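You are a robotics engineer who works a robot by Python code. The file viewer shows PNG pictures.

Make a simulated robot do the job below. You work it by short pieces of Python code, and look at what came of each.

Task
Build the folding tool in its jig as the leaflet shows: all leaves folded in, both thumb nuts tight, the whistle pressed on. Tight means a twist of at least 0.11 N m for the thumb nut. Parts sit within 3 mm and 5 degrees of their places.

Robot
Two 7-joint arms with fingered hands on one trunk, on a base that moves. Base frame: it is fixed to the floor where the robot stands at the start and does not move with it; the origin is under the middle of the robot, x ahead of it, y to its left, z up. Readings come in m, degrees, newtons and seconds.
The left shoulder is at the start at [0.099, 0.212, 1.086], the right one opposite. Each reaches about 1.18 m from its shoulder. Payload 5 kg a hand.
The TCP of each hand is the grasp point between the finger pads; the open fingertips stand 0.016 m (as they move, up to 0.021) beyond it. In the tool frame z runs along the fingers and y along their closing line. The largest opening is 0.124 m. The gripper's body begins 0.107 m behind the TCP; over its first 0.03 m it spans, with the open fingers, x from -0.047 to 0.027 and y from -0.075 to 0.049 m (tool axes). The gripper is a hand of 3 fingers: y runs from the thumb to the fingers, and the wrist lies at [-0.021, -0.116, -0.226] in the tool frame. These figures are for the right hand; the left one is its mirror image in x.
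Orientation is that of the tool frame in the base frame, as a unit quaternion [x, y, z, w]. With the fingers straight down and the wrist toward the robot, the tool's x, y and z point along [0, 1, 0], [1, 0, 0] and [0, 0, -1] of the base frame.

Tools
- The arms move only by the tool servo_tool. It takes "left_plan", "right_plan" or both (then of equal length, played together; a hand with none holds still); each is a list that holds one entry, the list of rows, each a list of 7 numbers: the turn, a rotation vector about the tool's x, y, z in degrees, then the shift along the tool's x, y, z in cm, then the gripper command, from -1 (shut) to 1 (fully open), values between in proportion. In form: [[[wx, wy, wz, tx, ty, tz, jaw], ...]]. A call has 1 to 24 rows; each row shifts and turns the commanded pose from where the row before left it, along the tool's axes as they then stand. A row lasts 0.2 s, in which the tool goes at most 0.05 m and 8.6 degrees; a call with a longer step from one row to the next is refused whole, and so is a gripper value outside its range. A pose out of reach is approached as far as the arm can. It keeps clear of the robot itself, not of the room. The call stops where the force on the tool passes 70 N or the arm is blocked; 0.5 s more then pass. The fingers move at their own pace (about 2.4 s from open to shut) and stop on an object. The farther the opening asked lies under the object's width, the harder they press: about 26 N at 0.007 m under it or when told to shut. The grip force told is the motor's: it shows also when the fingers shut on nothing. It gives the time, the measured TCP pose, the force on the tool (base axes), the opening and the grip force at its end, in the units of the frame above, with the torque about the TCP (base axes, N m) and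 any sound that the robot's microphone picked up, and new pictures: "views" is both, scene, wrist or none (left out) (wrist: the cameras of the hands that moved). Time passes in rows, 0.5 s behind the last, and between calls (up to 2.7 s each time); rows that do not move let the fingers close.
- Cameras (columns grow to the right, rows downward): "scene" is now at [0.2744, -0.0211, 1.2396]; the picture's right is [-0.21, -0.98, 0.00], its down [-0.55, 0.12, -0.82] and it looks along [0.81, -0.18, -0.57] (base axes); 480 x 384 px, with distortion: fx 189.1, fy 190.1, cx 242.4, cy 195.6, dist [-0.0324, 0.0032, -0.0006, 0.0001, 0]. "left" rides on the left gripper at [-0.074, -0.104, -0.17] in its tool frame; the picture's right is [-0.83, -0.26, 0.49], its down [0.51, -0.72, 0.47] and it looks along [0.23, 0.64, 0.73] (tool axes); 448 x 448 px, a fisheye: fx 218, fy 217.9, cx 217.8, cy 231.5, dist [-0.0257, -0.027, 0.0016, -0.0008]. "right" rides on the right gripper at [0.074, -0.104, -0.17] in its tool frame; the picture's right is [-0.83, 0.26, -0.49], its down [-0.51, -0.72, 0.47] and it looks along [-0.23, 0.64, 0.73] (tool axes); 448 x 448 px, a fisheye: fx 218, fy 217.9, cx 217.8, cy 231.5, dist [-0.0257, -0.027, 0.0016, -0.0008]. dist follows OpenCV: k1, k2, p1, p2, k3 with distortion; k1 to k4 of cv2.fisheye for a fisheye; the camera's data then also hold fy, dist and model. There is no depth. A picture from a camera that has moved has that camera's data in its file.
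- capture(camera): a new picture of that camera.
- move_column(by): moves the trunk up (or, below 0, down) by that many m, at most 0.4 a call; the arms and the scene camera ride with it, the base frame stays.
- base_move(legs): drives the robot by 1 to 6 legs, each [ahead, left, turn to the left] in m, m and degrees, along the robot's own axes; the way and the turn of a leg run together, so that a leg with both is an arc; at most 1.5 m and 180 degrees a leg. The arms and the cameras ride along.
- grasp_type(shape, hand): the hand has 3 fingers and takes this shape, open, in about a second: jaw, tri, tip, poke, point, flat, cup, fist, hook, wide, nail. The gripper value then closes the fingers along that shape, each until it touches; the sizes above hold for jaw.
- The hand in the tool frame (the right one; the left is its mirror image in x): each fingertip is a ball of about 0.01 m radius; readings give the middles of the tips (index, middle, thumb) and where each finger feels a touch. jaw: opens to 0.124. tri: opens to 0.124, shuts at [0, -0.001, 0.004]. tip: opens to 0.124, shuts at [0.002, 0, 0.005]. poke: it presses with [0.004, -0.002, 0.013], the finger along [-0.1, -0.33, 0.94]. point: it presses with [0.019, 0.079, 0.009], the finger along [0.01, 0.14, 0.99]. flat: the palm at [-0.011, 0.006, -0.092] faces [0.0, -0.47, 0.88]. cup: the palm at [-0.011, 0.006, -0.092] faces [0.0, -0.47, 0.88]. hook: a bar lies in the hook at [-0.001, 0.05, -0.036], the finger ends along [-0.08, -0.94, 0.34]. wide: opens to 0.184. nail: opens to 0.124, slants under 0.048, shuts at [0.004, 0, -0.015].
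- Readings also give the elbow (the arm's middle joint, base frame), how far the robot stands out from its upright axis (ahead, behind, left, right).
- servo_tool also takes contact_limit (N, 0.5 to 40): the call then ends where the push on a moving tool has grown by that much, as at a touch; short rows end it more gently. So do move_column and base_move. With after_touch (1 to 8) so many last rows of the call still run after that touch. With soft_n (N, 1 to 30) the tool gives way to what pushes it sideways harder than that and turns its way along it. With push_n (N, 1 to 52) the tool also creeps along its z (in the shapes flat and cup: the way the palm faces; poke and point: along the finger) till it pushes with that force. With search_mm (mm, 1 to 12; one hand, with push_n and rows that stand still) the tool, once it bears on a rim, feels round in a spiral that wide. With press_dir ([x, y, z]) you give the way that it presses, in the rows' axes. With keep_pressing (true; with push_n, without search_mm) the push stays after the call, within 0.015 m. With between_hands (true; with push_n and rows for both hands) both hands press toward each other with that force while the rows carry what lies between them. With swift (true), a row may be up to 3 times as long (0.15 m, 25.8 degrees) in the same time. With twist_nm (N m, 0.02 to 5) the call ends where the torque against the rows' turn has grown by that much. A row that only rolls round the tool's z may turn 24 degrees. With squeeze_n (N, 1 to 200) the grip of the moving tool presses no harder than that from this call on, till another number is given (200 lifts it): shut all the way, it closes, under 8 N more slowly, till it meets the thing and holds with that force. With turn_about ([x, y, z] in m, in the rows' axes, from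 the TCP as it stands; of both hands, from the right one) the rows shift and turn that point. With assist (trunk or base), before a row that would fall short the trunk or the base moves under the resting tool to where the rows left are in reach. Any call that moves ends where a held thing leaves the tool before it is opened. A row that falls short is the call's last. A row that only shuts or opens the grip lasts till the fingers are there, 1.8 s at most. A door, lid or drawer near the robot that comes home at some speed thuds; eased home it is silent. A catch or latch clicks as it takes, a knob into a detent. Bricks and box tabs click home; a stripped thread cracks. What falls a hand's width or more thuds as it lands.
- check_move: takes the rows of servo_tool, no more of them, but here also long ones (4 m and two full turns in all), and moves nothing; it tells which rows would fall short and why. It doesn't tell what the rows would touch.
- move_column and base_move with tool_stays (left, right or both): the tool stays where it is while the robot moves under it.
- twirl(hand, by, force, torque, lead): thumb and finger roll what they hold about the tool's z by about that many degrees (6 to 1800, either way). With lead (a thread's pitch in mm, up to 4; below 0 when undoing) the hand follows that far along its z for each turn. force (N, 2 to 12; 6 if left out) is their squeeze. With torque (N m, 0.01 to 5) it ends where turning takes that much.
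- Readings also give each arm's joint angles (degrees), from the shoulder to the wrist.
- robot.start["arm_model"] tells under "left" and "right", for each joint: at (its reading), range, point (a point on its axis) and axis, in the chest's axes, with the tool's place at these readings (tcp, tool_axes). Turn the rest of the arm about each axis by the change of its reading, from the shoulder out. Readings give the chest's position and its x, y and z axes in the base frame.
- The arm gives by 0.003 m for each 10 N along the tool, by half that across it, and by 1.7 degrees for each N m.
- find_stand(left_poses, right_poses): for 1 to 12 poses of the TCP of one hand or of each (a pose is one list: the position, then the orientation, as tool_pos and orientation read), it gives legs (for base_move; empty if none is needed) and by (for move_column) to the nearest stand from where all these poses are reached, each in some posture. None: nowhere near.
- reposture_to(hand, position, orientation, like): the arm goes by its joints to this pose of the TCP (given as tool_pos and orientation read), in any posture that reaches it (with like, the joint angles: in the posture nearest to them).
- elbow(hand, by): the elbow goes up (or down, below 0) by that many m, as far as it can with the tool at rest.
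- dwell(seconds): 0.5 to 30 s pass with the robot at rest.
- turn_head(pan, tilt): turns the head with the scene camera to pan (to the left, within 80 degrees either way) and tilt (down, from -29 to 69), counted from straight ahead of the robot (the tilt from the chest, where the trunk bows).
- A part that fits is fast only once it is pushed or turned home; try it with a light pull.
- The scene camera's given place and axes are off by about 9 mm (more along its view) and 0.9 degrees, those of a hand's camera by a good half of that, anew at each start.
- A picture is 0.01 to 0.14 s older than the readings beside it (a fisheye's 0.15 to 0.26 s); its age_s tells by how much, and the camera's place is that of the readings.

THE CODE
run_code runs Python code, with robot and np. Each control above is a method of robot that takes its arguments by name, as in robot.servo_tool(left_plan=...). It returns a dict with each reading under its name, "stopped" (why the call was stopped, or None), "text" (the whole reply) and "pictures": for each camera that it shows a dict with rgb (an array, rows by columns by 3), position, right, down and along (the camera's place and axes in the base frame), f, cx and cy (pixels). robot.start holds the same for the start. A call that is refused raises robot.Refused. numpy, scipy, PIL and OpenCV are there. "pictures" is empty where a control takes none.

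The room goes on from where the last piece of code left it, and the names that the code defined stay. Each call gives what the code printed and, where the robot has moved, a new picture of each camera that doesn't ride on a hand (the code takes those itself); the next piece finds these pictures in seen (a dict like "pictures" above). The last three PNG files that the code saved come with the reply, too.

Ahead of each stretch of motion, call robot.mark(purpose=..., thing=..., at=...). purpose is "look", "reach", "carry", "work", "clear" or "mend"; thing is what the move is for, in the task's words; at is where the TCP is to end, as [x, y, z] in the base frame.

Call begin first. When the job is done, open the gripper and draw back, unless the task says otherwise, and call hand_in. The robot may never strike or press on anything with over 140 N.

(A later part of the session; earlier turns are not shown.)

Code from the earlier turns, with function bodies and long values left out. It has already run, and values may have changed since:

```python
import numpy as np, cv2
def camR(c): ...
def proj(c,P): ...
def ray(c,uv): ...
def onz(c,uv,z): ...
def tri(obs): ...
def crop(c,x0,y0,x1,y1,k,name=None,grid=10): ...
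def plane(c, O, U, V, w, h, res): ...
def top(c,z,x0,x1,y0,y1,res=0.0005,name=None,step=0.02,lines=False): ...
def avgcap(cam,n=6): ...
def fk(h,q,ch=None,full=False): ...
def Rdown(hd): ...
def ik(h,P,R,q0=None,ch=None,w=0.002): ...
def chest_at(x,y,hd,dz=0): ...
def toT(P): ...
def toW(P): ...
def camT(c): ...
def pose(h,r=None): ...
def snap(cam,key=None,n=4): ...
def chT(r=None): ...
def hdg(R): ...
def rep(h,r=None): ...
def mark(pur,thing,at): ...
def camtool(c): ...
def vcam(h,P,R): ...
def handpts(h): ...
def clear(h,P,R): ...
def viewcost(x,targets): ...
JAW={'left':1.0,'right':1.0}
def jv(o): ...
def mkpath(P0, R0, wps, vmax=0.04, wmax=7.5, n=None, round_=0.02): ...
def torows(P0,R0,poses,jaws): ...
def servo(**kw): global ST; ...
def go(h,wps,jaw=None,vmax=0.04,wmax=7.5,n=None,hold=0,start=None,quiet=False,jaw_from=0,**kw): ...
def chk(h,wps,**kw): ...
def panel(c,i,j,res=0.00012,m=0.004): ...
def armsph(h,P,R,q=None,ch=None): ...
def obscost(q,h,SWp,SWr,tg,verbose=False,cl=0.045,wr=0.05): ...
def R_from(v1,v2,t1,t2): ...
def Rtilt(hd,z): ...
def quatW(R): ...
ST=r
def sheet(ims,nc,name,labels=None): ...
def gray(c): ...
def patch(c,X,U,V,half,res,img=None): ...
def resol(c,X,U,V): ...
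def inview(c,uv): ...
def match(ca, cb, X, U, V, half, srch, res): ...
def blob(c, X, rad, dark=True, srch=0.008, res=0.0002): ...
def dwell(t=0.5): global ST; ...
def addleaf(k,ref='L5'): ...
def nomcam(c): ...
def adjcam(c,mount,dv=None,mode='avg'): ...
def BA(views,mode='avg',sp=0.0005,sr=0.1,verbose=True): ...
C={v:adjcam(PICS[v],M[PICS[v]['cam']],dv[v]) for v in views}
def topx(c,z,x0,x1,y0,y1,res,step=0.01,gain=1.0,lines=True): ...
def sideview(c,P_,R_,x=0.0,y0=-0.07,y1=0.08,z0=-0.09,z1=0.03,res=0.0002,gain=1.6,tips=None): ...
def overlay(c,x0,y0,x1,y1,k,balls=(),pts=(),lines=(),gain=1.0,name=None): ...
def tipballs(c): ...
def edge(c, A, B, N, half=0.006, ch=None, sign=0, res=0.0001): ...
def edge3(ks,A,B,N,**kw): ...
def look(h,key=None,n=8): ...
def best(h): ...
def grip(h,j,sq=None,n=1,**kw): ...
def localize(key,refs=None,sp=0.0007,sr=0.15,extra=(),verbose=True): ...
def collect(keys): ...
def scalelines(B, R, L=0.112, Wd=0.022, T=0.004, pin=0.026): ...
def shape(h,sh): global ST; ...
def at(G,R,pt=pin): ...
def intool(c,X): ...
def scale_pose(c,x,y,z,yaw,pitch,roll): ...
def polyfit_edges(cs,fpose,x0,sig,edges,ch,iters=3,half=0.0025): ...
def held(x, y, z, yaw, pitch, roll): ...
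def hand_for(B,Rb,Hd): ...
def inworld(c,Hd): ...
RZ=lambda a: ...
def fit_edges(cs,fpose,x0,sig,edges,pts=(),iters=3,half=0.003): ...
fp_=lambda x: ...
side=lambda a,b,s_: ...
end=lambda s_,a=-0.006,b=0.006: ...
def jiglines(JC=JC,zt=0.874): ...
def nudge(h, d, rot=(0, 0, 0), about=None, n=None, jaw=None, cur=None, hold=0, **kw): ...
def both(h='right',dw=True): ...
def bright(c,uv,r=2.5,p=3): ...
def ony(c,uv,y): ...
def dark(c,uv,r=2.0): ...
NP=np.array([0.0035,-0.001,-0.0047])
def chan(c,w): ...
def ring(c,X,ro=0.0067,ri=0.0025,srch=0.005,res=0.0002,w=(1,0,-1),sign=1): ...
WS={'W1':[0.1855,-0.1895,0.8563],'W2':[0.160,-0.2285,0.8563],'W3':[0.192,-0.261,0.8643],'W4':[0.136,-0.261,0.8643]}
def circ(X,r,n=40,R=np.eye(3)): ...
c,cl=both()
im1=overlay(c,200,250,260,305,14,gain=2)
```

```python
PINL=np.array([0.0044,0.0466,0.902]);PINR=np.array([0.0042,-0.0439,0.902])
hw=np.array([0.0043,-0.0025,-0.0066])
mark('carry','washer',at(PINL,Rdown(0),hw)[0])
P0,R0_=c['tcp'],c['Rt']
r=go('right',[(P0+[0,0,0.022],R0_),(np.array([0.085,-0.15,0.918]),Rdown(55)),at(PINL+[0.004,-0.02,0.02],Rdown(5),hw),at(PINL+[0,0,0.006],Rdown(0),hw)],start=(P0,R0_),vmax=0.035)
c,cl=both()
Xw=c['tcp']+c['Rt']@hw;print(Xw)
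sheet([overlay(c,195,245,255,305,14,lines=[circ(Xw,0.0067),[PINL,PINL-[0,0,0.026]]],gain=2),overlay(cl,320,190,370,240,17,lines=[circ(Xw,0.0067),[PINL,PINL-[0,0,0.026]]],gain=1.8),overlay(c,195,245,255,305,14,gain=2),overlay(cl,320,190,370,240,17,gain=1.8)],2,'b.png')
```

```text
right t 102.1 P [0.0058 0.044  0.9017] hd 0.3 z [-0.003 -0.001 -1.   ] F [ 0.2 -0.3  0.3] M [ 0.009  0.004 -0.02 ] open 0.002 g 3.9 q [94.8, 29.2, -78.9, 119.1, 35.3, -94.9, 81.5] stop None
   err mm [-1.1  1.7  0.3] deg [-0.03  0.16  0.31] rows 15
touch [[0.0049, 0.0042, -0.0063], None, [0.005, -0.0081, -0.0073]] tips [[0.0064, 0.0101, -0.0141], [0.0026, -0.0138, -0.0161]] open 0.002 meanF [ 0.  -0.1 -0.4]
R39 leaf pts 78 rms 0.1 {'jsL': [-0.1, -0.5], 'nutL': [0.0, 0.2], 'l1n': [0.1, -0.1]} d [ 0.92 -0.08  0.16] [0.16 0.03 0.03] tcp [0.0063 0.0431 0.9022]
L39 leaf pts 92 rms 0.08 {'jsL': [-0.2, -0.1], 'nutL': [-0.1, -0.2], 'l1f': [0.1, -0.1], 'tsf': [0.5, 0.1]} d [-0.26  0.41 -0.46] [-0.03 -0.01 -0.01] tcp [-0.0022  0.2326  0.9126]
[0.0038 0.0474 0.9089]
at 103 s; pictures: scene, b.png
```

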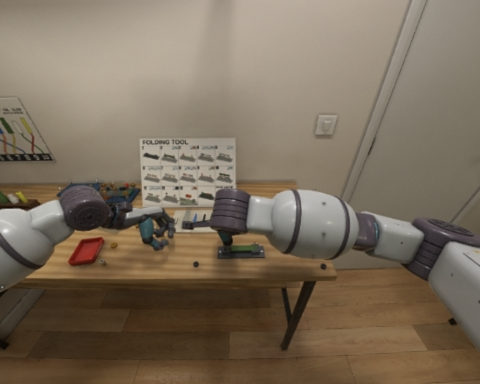

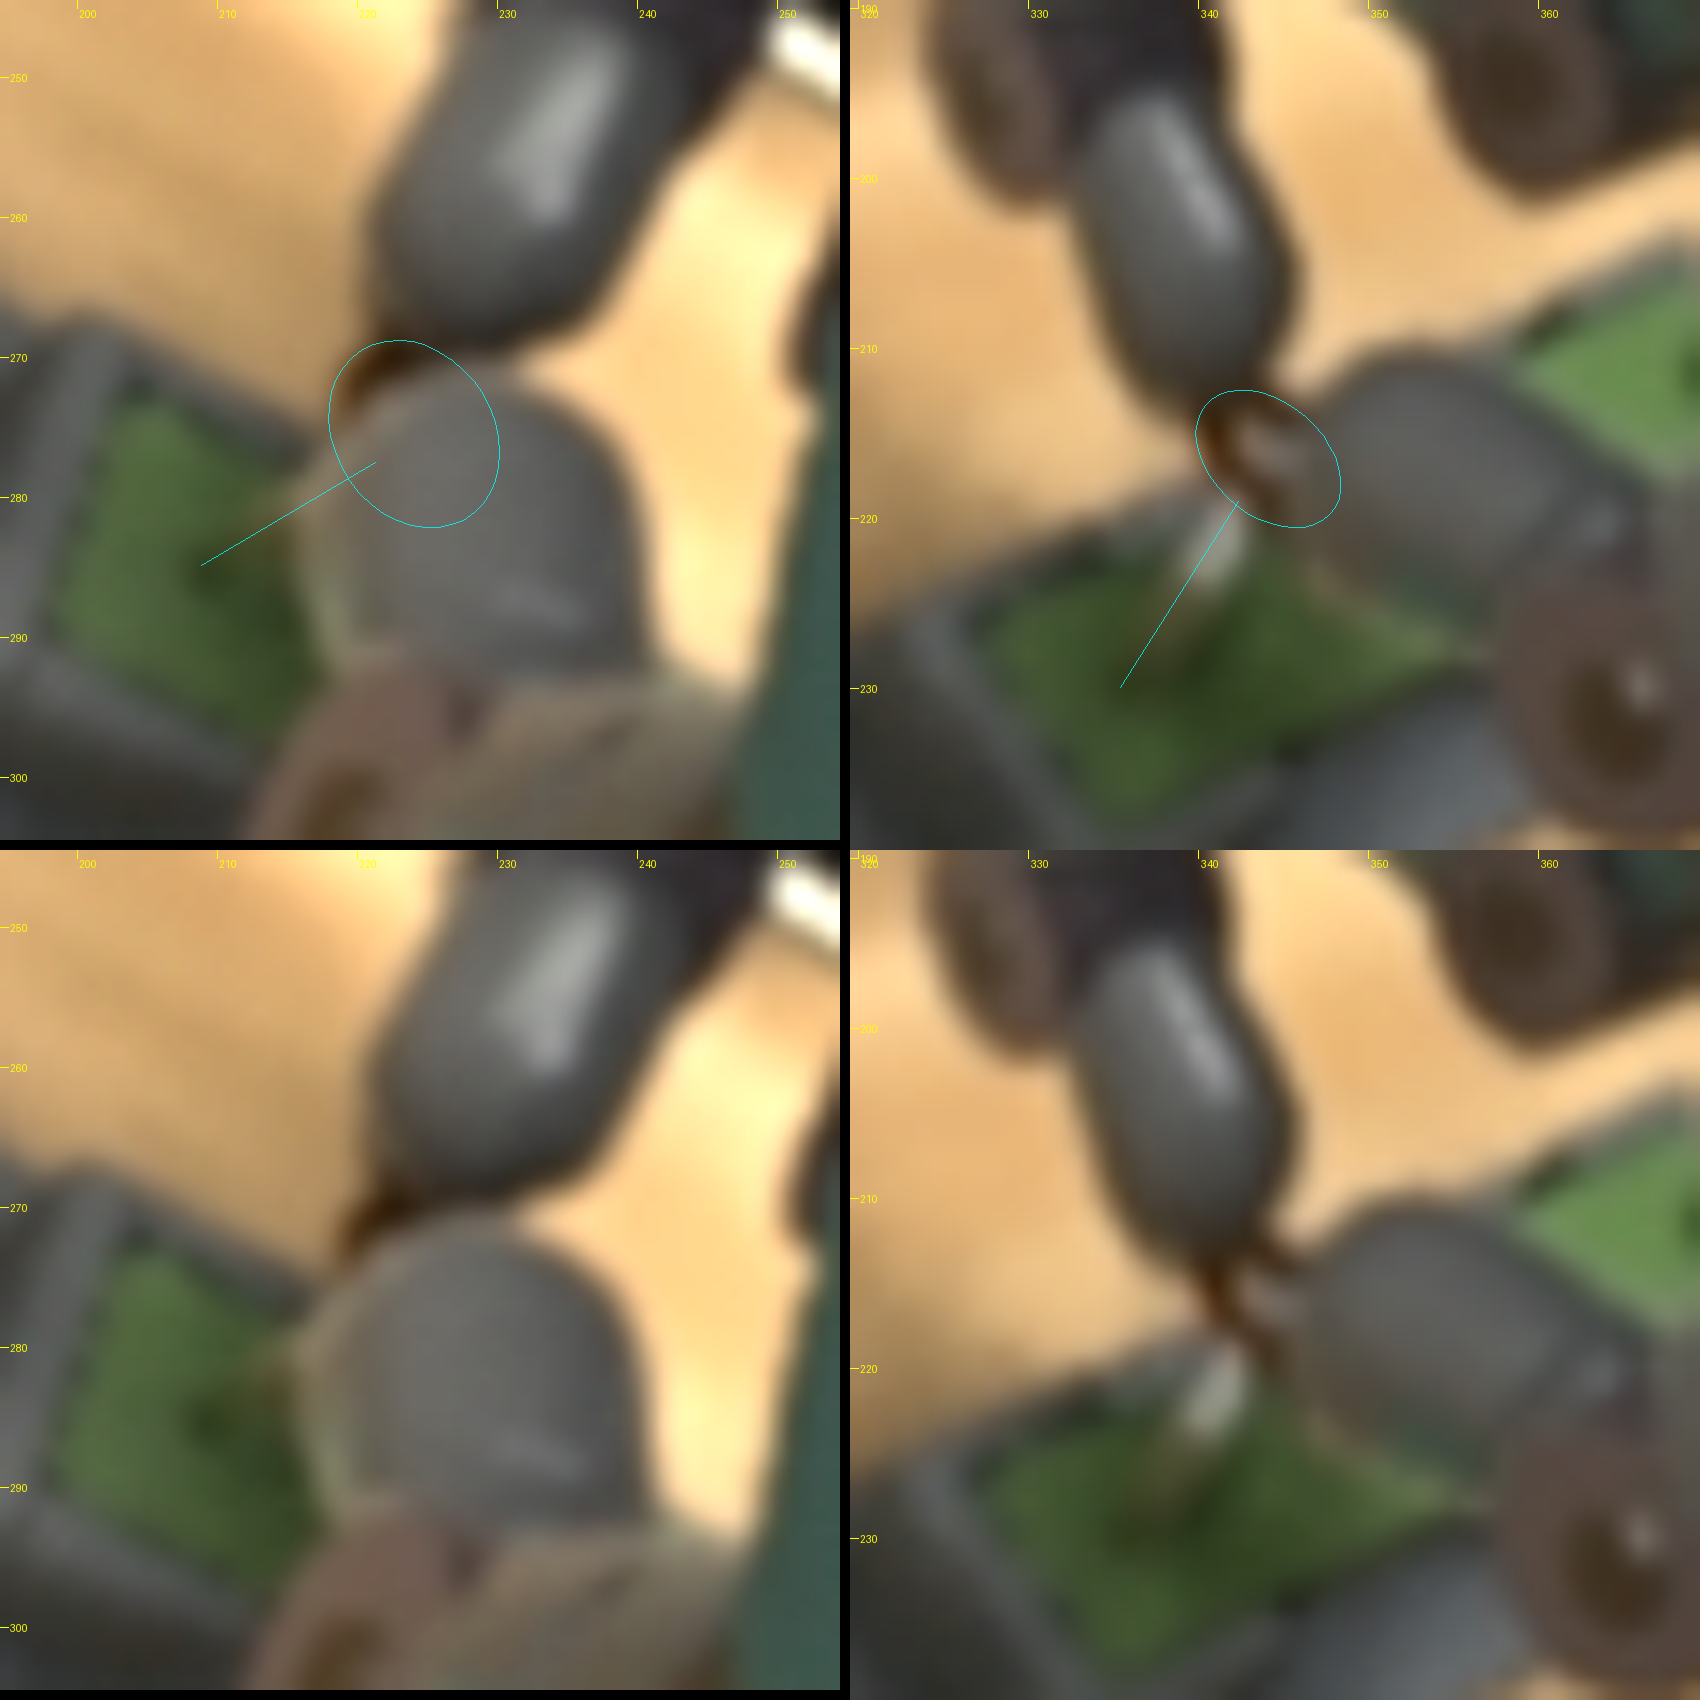

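```python
def touches(h,n=6):
    T=[ST.get(h+'_touch')]
    return T
r=nudge('right',[0.0001,-0.0012,-0.0052],n=3)
c,cl=both();hw=np.array([0.0047,-0.0022,-0.0067])
def wview(c,cl,X,PIN,name='b.png',r=0.0067):
    u=proj(c,PIN).astype(int);v=proj(cl,PIN).astype(int);L=[circ(X,r),circ(X,0.0024),[PIN,PIN-[0,0,0.026]]]
    sheet([overlay(c,u[0]-22,u[1]-22,u[0]+22,u[1]+22,18,lines=ll,gain=2) for ll in(L,[])]+[overlay(cl,v[0]-16,v[1]-16,v[0]+16,v[1]+16,25,lines=ll,gain=2) for ll in(L,[])],2,name)
Xw=c['tcp']+c['Rt']@hw;print(Xw,(Xw-PINL)*1000,proj(cl,Xw),proj(cl,PINL));wview(c,cl,Xw,PINL)
```

```text
right t 103.4 P [0.0052 0.0421 0.8978] hd -0.0 z [-0.002  0.001 -1.   ] F [-0.1 -0.9  0.4] M [ 0.009  0.004 -0.02 ] open 0.002 g 4.5 q [94.4, 29.3, -79.0, 119.0, 34.7, -94.8, 81.8] stop None
touch [[0.0035, 0.004, -0.0062], None, [0.005, -0.0074, -0.0072]] tips [[0.0064, 0.0101, -0.0141], [0.0026, -0.0138, -0.0161]] open 0.002 meanF [ 0.1 -0.1  0.3]
R40 leaf pts 78 rms 0.1 {'jsL': [-0.0, -0.5], 'nutL': [0.0, 0.1], 'l1n': [0.1, -0.3], 'l1f': [-0.5, 0.5]} d [ 1.47  0.2  -0.11] [0.03 0.1  0.09] tcp [0.0065 0.042  0.8975]
L40 leaf pts 92 rms 0.08 {'jsL': [-0.2, -0.1], 'nutL': [-0.1, -0.2], 'l1f': [0.1, -0.1], 'tsf': [0.5, 0.1]} d [-0.2   0.44 -0.52] [-0.03 -0.01 -0.01] tcp [-0.0022  0.2325  0.9126]
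[0.0043 0.0467 0.9042] [-0.1244  0.1177  2.2383] [342.9642 218.133 ] [342.3453 219.0418]
at 104 s; pictures: scene, b.png
```

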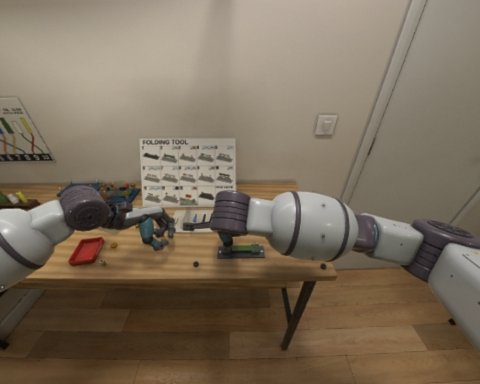

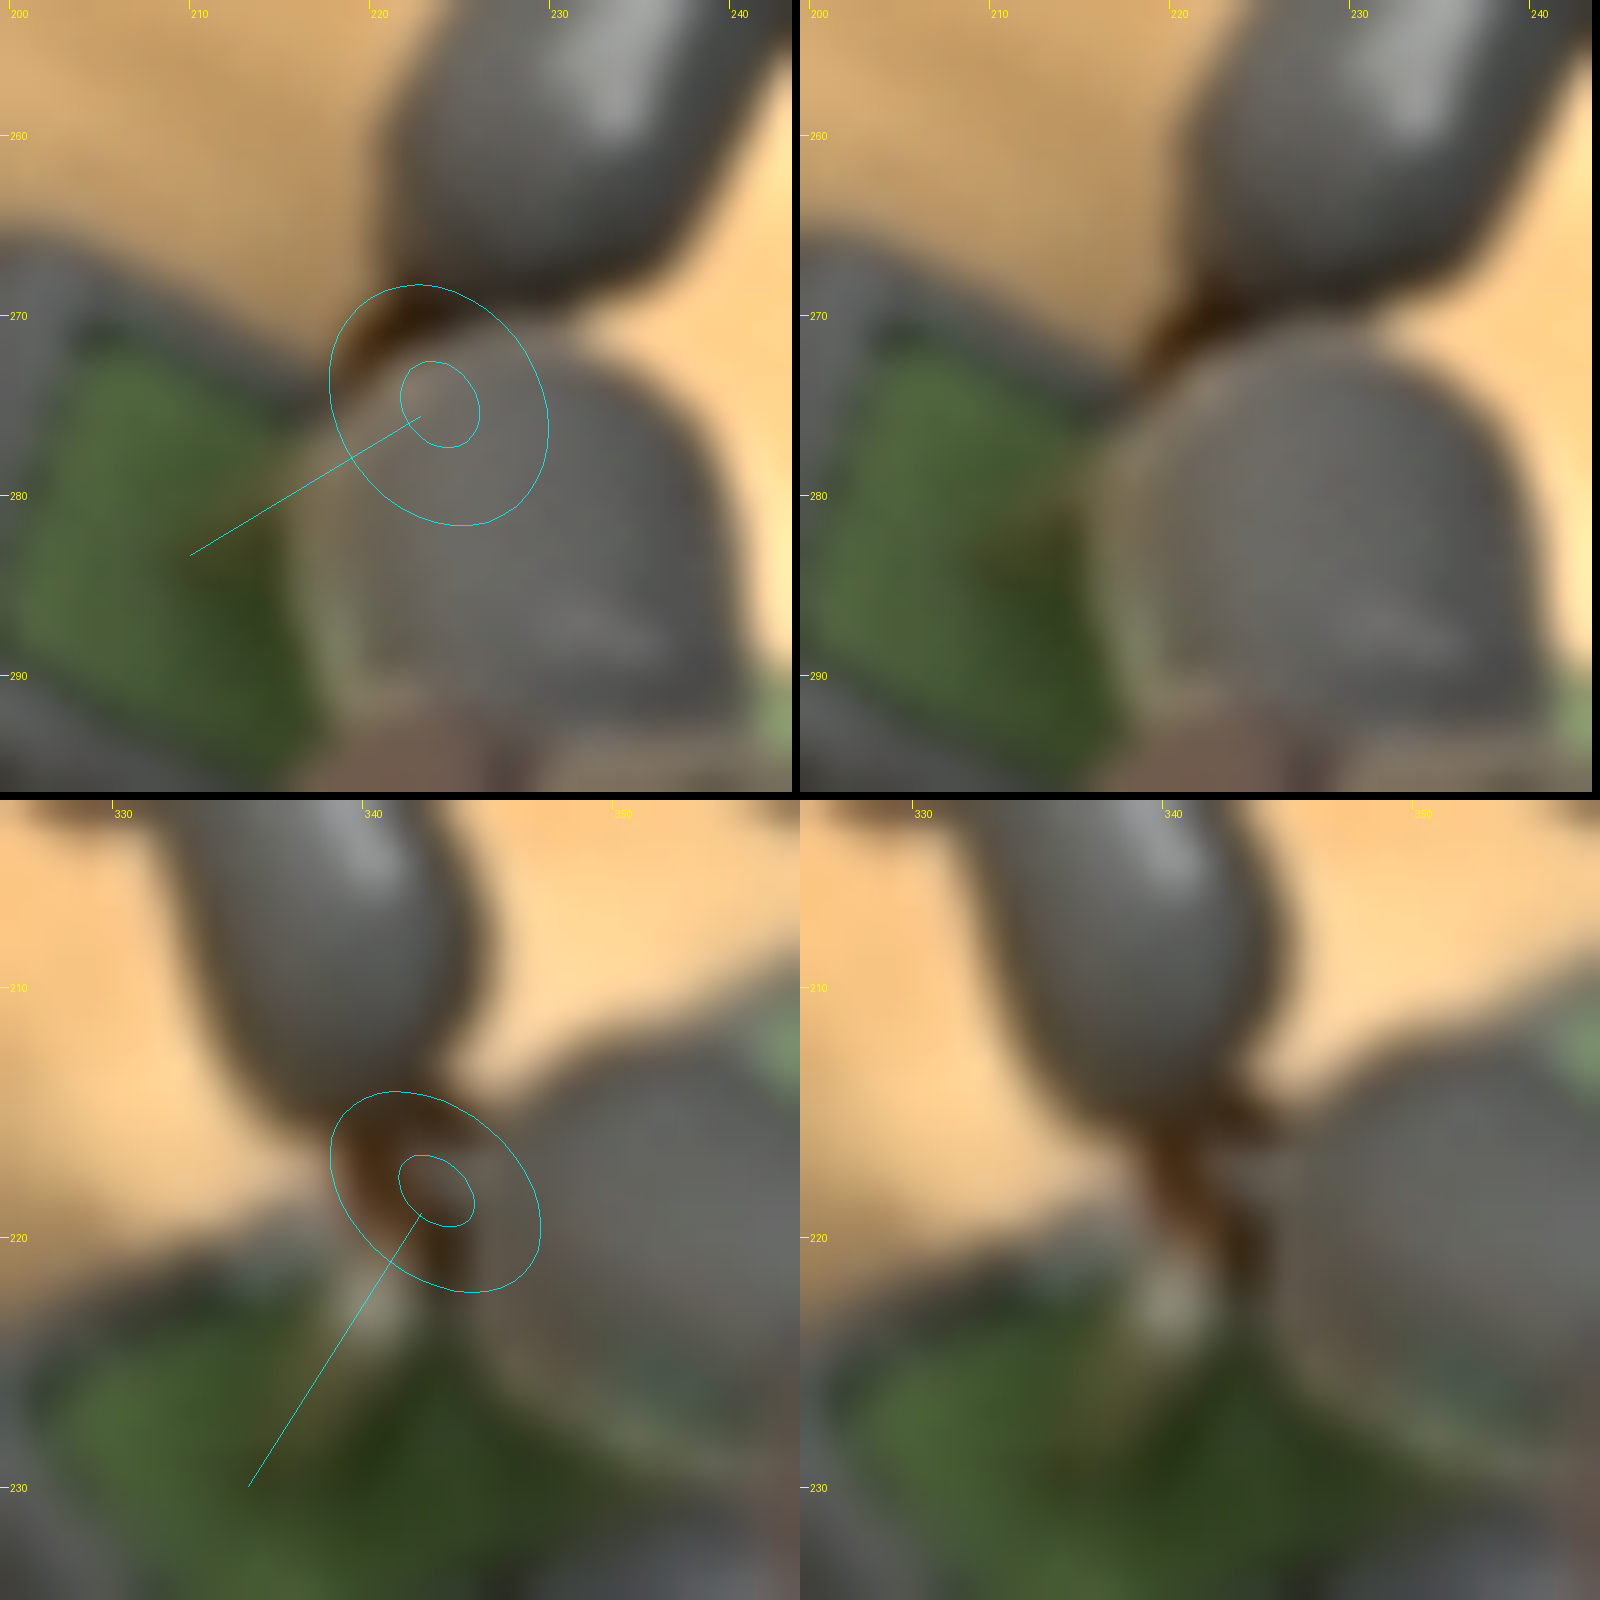

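```python
r=nudge('right',[0,0,-0.0065],n=7,contact_limit=2)
c,cl=both()
Xw=c['tcp']+c['Rt']@hw;print(Xw,(Xw-PINL)*1000,proj(cl,Xw),proj(cl,PINL));wview(c,cl,Xw,PINL)
```

```text
right t 105.8 P [0.0074 0.0424 0.8916] hd -0.1 z [-0.001  0.003 -1.   ] F [-0.4 -0.6  0.4] M [0.011 0.026 0.04 ] open 0.002 g 4.1 q [94.0, 29.2, -79.2, 118.7, 34.2, -94.5, 81.8] stop None
touch [[0.0037, 0.004, -0.0062], None, [0.0038, -0.008, -0.0066]] tips [[0.0064, 0.0101, -0.0141], [0.0026, -0.0138, -0.0161]] open 0.002 meanF [-0.7 -0.3 -0.2]
R41 leaf pts 76 rms 0.1 {'jsL': [-0.0, -0.7], 'nutL': [-0.1, 0.3], 'l1n': [0.1, -0.1]} d [0.75 0.44 0.13] [0.07 0.12 0.12] tcp [0.0066 0.0423 0.892 ]
L41 leaf pts 92 rms 0.08 {'jsL': [-0.2, -0.0], 'nutL': [-0.1, -0.2], 'l1f': [0.1, -0.1], 'tsf': [0.5, 0.1]} d [-0.26  0.38 -0.52] [-0.03 -0.01 -0.01] tcp [-0.0022  0.2325  0.9126]
[0.0044 0.047  0.8988] [ 0.0386  0.3988 -3.2464] [341.2287 220.5525] [342.3207 219.0457]
at 106 s; pictures: scene, b.png
```

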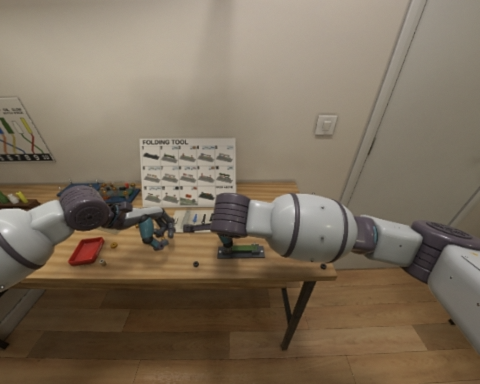

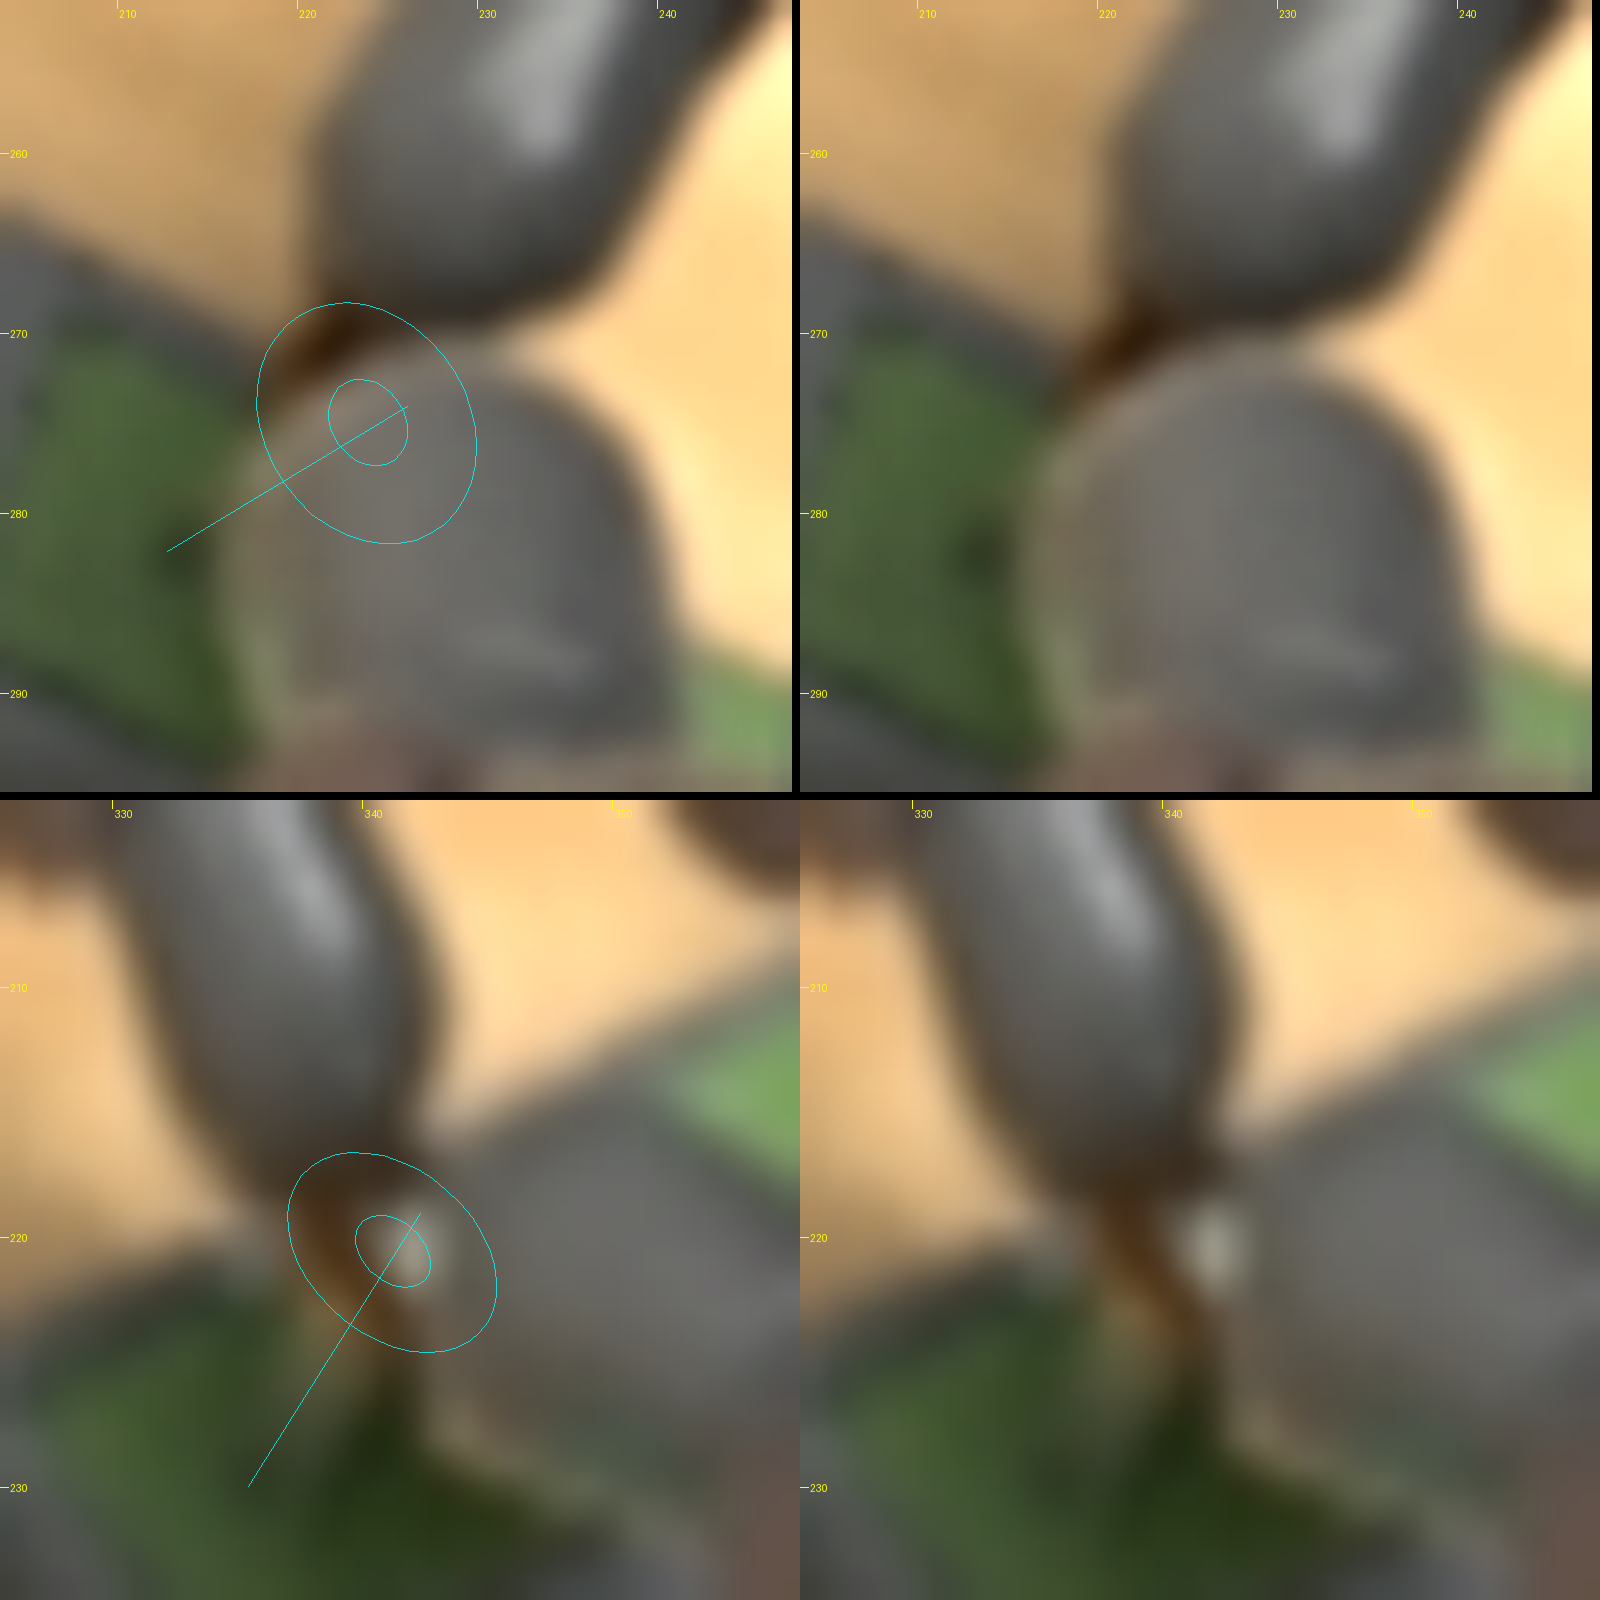

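```python
r=nudge('right',[0,0,-0.003],n=3,contact_limit=3)
mark('clear','washer',[0.03,0.0,0.925])
r=grip('right',jv(0.014))
P0,R0_=pose('right')
r=go('right',[(P0+[0,0,0.018],R0_),(np.array([0.05,-0.04,0.92]),Rdown(20))],vmax=0.03)
c,cl=both()
sheet([topx(cc,0.877,-0.02,0.03,-0.075,0.075,0.00012,gain=1.8,step=0.005,lines=False) for cc in(c,cl)],1,'b.png')
```

```text
right t 107.3 P [0.0055 0.0425 0.8871] hd -0.1 z [-0.001  0.003 -1.   ] F [-0.  -1.5  0.3] M [0.009 0.004 0.02 ] open 0.002 g 3.8 q [93.7, 29.2, -79.4, 118.6, 33.9, -94.3, 81.8] stop None
right t 108.8 P [0.0057 0.0426 0.8871] hd -0.1 z [-0.001  0.003 -1.   ] F [0.8 0.3 0.7] M [ 0.026 -0.011 -0.01 ] open 0.014 g 0.1 q [93.7, 29.2, -79.4, 118.6, 33.9, -94.3, 81.8] stop None
   tips [[0.0053, 0.0181, -0.0135], [-0.0126, -0.0048, -0.0563], [0.0023, -0.0182, -0.0162]] []
right t 110.5 P [ 0.0525 -0.0396  0.9208] hd 20.4 z [ 0.002 -0.001 -1.   ] F [-0.6  0.4  0.4] M [0.   0.   0.01] open 0.0141 g 0.0 q [97.3, 42.3, -76.1, 117.3, 46.6, -73.8, 54.4] stop None
   err mm [2.5 0.4 0.8] deg [-0.05 -0.1   0.37] rows 6
touch None tips [[0.0053, 0.0181, -0.0135], [0.0023, -0.0182, -0.0162]] open 0.0141 meanF [0.1 0.6 0.3]
R42 leaf pts 72 rms 0.11 {'jsL': [-0.0, -0.3], 'jsR': [0.1, -0.3], 'nutL': [-0.1, -0.0], 'l1n': [-0.1, 0.0]} d [0.83 0.47 0.04] [0.01 0.09 0.02] tcp [ 0.052  -0.0391  0.9206]
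L42 leaf pts 92 rms 0.08 {'jsL': [-0.2, -0.1], 'nutL': [-0.0, -0.1], 'l2n': [-0.1, 0.1], 'l1f': [0.2, -0.1], 'tsf': [0.4, 0.1]} d [-0.23  0.35 -0.65] [-0.03 -0.03  0.01] tcp [-0.0022  0.2323  0.9124]
at 111 s; pictures: scene, b.png
```

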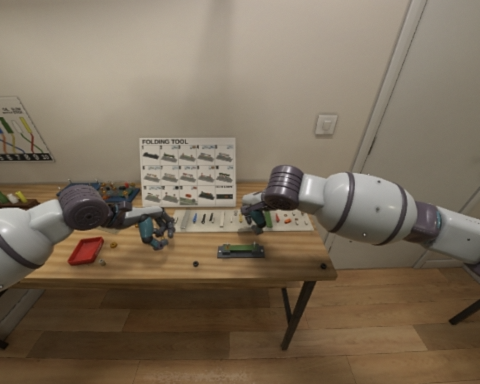

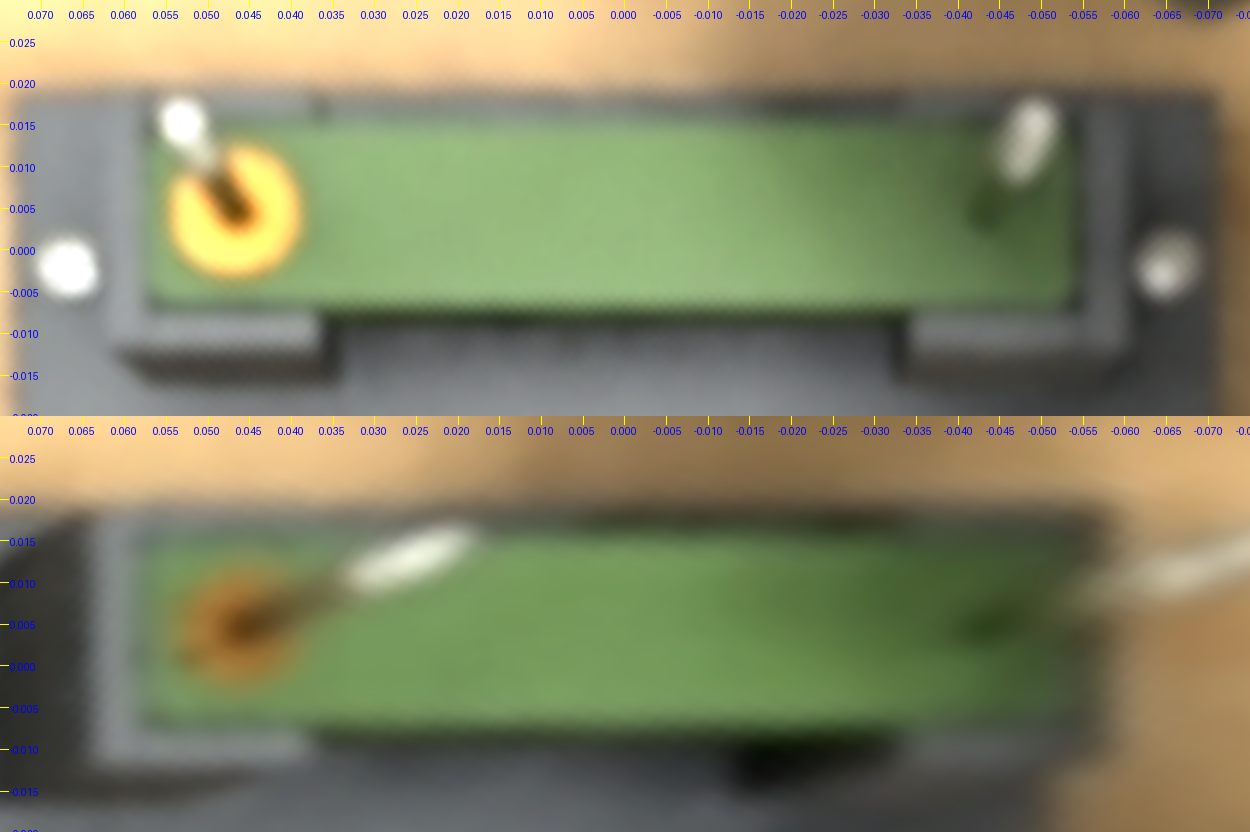

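```python
W3=WS['W3']+[0.0007,-0.0014,0]
mark('reach','washer',at(W3-[0,0,0.003],Rdown(90),NP)[0])
r=go('right',[(np.array([0.15,-0.19,0.905]),Rdown(70)),at(W3+[0,0,0.009],Rdown(90),NP)],start=(c['tcp'],c['Rt']))
c,cl=both();print(best('right'),ring(c,WS['W1']),ring(c,WS['W2']))
sheet([overlay(c,180,235,260,305,11,lines=[circ(W3,0.0067)],gain=2),topx(c,0.8643,0.15,0.215,-0.29,-0.215,0.0001,gain=1.8,step=0.005)],2,'b.png')
```

```text
right t 113.8 P [ 0.1954 -0.2616  0.868 ] hd 89.8 z [-0.001  0.008 -1.   ] F [-0.2  1.   0.2] M [-0.017  0.015 -0.02 ] open 0.0141 g 0.0 q [97.3, 40.9, -69.4, 63.7, 109.1, -77.3, -74.1] stop None
   err mm [-1.2 -0.3 -0.6] deg [ 0.45  0.09 -0.18] rows 12
touch None tips [[0.0053, 0.0181, -0.0135], [0.0023, -0.0182, -0.0162]] open 0.0141 meanF [-0.1  0.1  0. ]
R43 leaf pts 0 rms None {'jsR': [-0.1, 0.1], 'tsn': [0.1, 0.2], 'tsf': [0.0, -0.3]} d [ 0.22 -0.12 -0.45] [-0.08 -0.21  0.13] tcp [ 0.1955 -0.2617  0.8672]
L43 leaf pts 92 rms 0.08 {'jsL': [-0.2, -0.2], 'nutL': [-0.0, -0.2], 'l2n': [-0.0, 0.1], 'l1f': [0.1, -0.0], 'tsn': [-0.0, 0.1], 'tsf': [0.5, 0.1]} d [-0.19  0.31 -0.55] [-0.02 -0.03 -0.01] tcp [-0.0022  0.2324  0.9125]
(array([ 0.1952, -0.2615,  0.8677]), array([[-1.    ,  0.0035, -0.0006],
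       [ 0.0035,  1.    ,  0.0024],
       [ 0.0006,  0.0024, -1.    ]])) (array([ 0.1864, -0.1895,  0.8563]), 0.94) (array([ 0.1608, -0.2282,  0.8563]), 0.97)
at 114 s; pictures: scene, b.png
```

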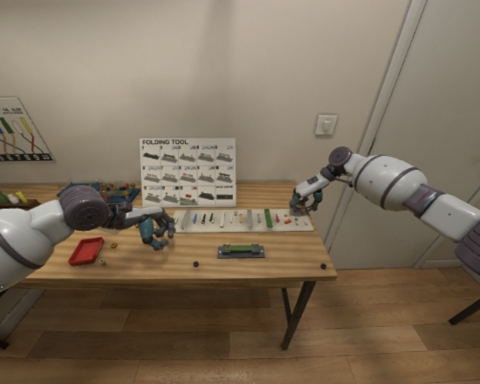

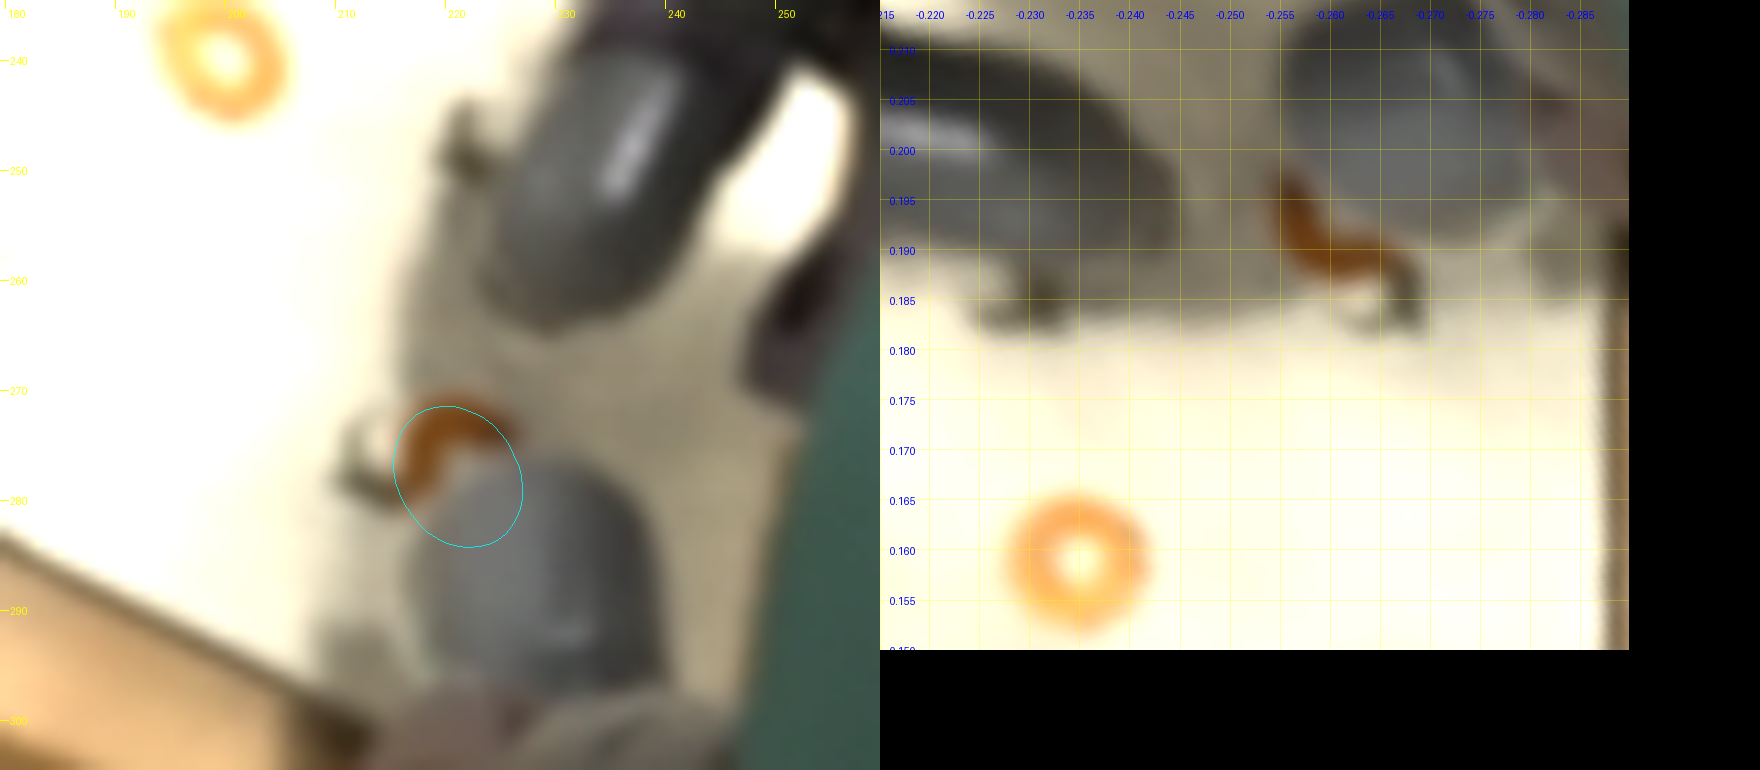

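```python
r=nudge('right',[0.0021,0.0019,-0.0112],n=5,hold=1,contact_limit=3)
c,cl=both();print(best('right')[0])
topx(c,0.8643,0.17,0.215,-0.285,-0.235,0.0001,gain=1.8,step=0.005).save('b.png')
```

```text
right t 115.8 P [ 0.1978 -0.2604  0.8571] hd 89.8 z [-0.003  0.004 -1.   ] F [ 0.3 -0.1  0.8] M [ 0.011 -0.028  0.   ] open 0.0141 g 0.0 q [96.8, 40.3, -69.4, 62.9, 108.6, -76.9, -74.5] stop None
touch None tips [[0.0053, 0.0181, -0.0135], [0.0023, -0.0182, -0.0162]] open 0.0141 meanF [-0.2  0.   0. ]
R44 leaf pts 0 rms None {'jsR': [-0.1, 0.1], 'tsn': [0.1, 0.3], 'tsf': [-0.0, -0.4]} d [-0.05  0.31 -0.5 ] [-0.09 -0.22  0.14] tcp [ 0.1978 -0.2603  0.8574]
L44 leaf pts 92 rms 0.08 {'jsL': [-0.2, -0.1], 'nutL': [-0.1, -0.2], 'l2n': [-0.0, 0.1], 'l1f': [0.1, -0.0], 'tsn': [-0.1, 0.0], 'tsf': [0.5, 0.1]} d [-0.21  0.32 -0.63] [-0.02 -0.02 -0.01] tcp [-0.0022  0.2324  0.9124]
[ 0.1978 -0.2606  0.8579]
at 116 s; pictures: scene, b.png
```

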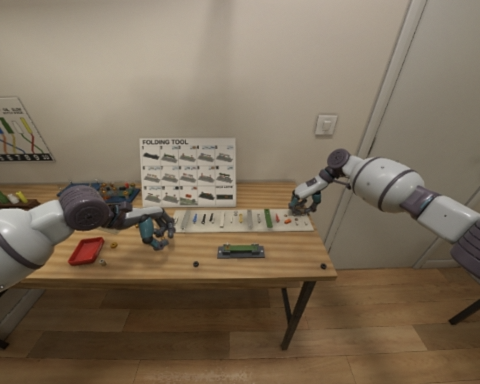

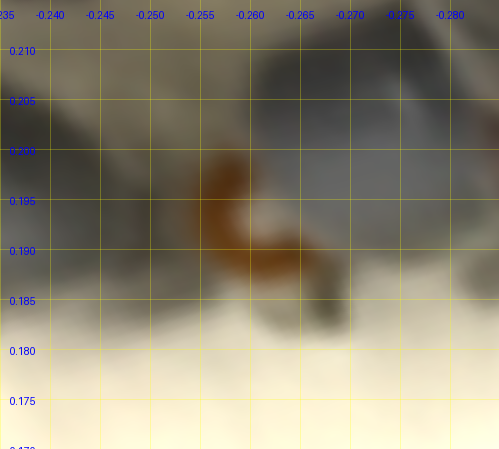

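```python
JAW['right']=-1
r=servo(right_plan=[[[0,0,0,0,0,0.08,jv(0.0141)],[0,0,0,0,0,0,-1]]],squeeze_n=4);rep('right');T1=r.get('right_touch');dwell();T2=ST.get('right_touch');print(T1,T2)
def tmid(*Ts):
    Ts=[T for T in Ts if T and T[0] and T[2]]
    return (np.mean([(np.array(T[0])+T[2])/2 for T in Ts],0),np.mean([T[0][1]-T[2][1] for T in Ts])) if Ts else (None,None)
hw,wd=tmid(T1,T2);print(hw,wd)
if hw is not None and 0.011<wd<0.015:
    mark('carry','washer',at(PINR,Rdown(0),hw)[0])
    P0,R0_=best('right')
    r=go('right',[(P0+[0,0,0.022],R0_),(np.array([0.11,-0.18,0.915]),Rdown(55)),at(PINR+[0.008,-0.012,0.016],Rdown(5),hw),at(PINR+[0,0,0.005],Rdown(0),hw)],start=(P0,R0_),vmax=0.035)
    T3=ST.get('right_touch');c,cl=both();hw,wd=tmid(T3,ST.get('right_touch'));print(hw,wd)
    Xw=c['tcp']+c['Rt']@hw;print(Xw,(Xw-PINR)*1000);wview(c,cl,Xw,PINR)
```

```text
right t 117.8 P [ 0.1978 -0.2605  0.8574] hd 89.7 z [-0.003  0.004 -1.   ] F [-0.3  0.8  1.3] M [-0.035  0.008  0.03 ] open 0.0025 g 4.1 q [96.8, 40.3, -69.4, 62.9, 108.6, -76.9, -74.5] stop None
[[0.004, 0.0029, -0.0075], None, [0.0045, -0.0095, -0.0075]] [[0.0047, 0.0027, -0.0073], None, [0.0048, -0.0089, -0.0076]]
[ 0.0045 -0.0032 -0.0075] 0.012
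right t 121.7 P [ 0.0074 -0.0496  0.8987] hd -0.1 z [ 0.005  0.007 -1.   ] F [-0.1  0.4  0.4] M [-0.011  0.028  0.01 ] open 0.0024 g 3.9 q [94.8, 41.1, -78.6, 124.1, 36.8, -88.9, 78.8] stop None
   err mm [ 0.  -1.2 -0.8] deg [ 0.38 -0.26 -0.1 ] rows 15
touch [[0.0043, 0.0032, -0.0067], None, [0.0052, -0.0098, -0.007]] tips [[0.0064, 0.0103, -0.0143], [0.0033, -0.0148, -0.0163]] open 0.0024 meanF [ 0.4 -0.4  0.2]
R45 leaf pts 61 rms 0.1 {'jsL': [-0.0, -0.3], 'nutL': [0.0, -0.2], 'l2n': [0.0, 0.2], 'l1n': [-0.1, 0.1], 'l1f': [0.2, 0.2]} d [ 0.67  1.07 -0.23] [0.03 0.14 0.01] tcp [ 0.0071 -0.0485  0.8987]
L45 leaf pts 92 rms 0.08 {'jsL': [-0.2, -0.1], 'nutL': [-0.0, -0.1], 'l2n': [-0.1, 0.1], 'l1f': [0.1, -0.2], 'tsn': [-0.1, -0.0], 'tsf': [0.5, 0.1]} d [-0.21  0.43 -0.68] [-0.03 -0.03 -0.01] tcp [-0.0022  0.2325  0.9124]
[ 0.0049 -0.0033 -0.0069] 0.012549999999999999
[ 0.0038 -0.0437  0.9057] [-0.4149  0.1799  3.6579]
at 122 s; pictures: scene, b.png
```

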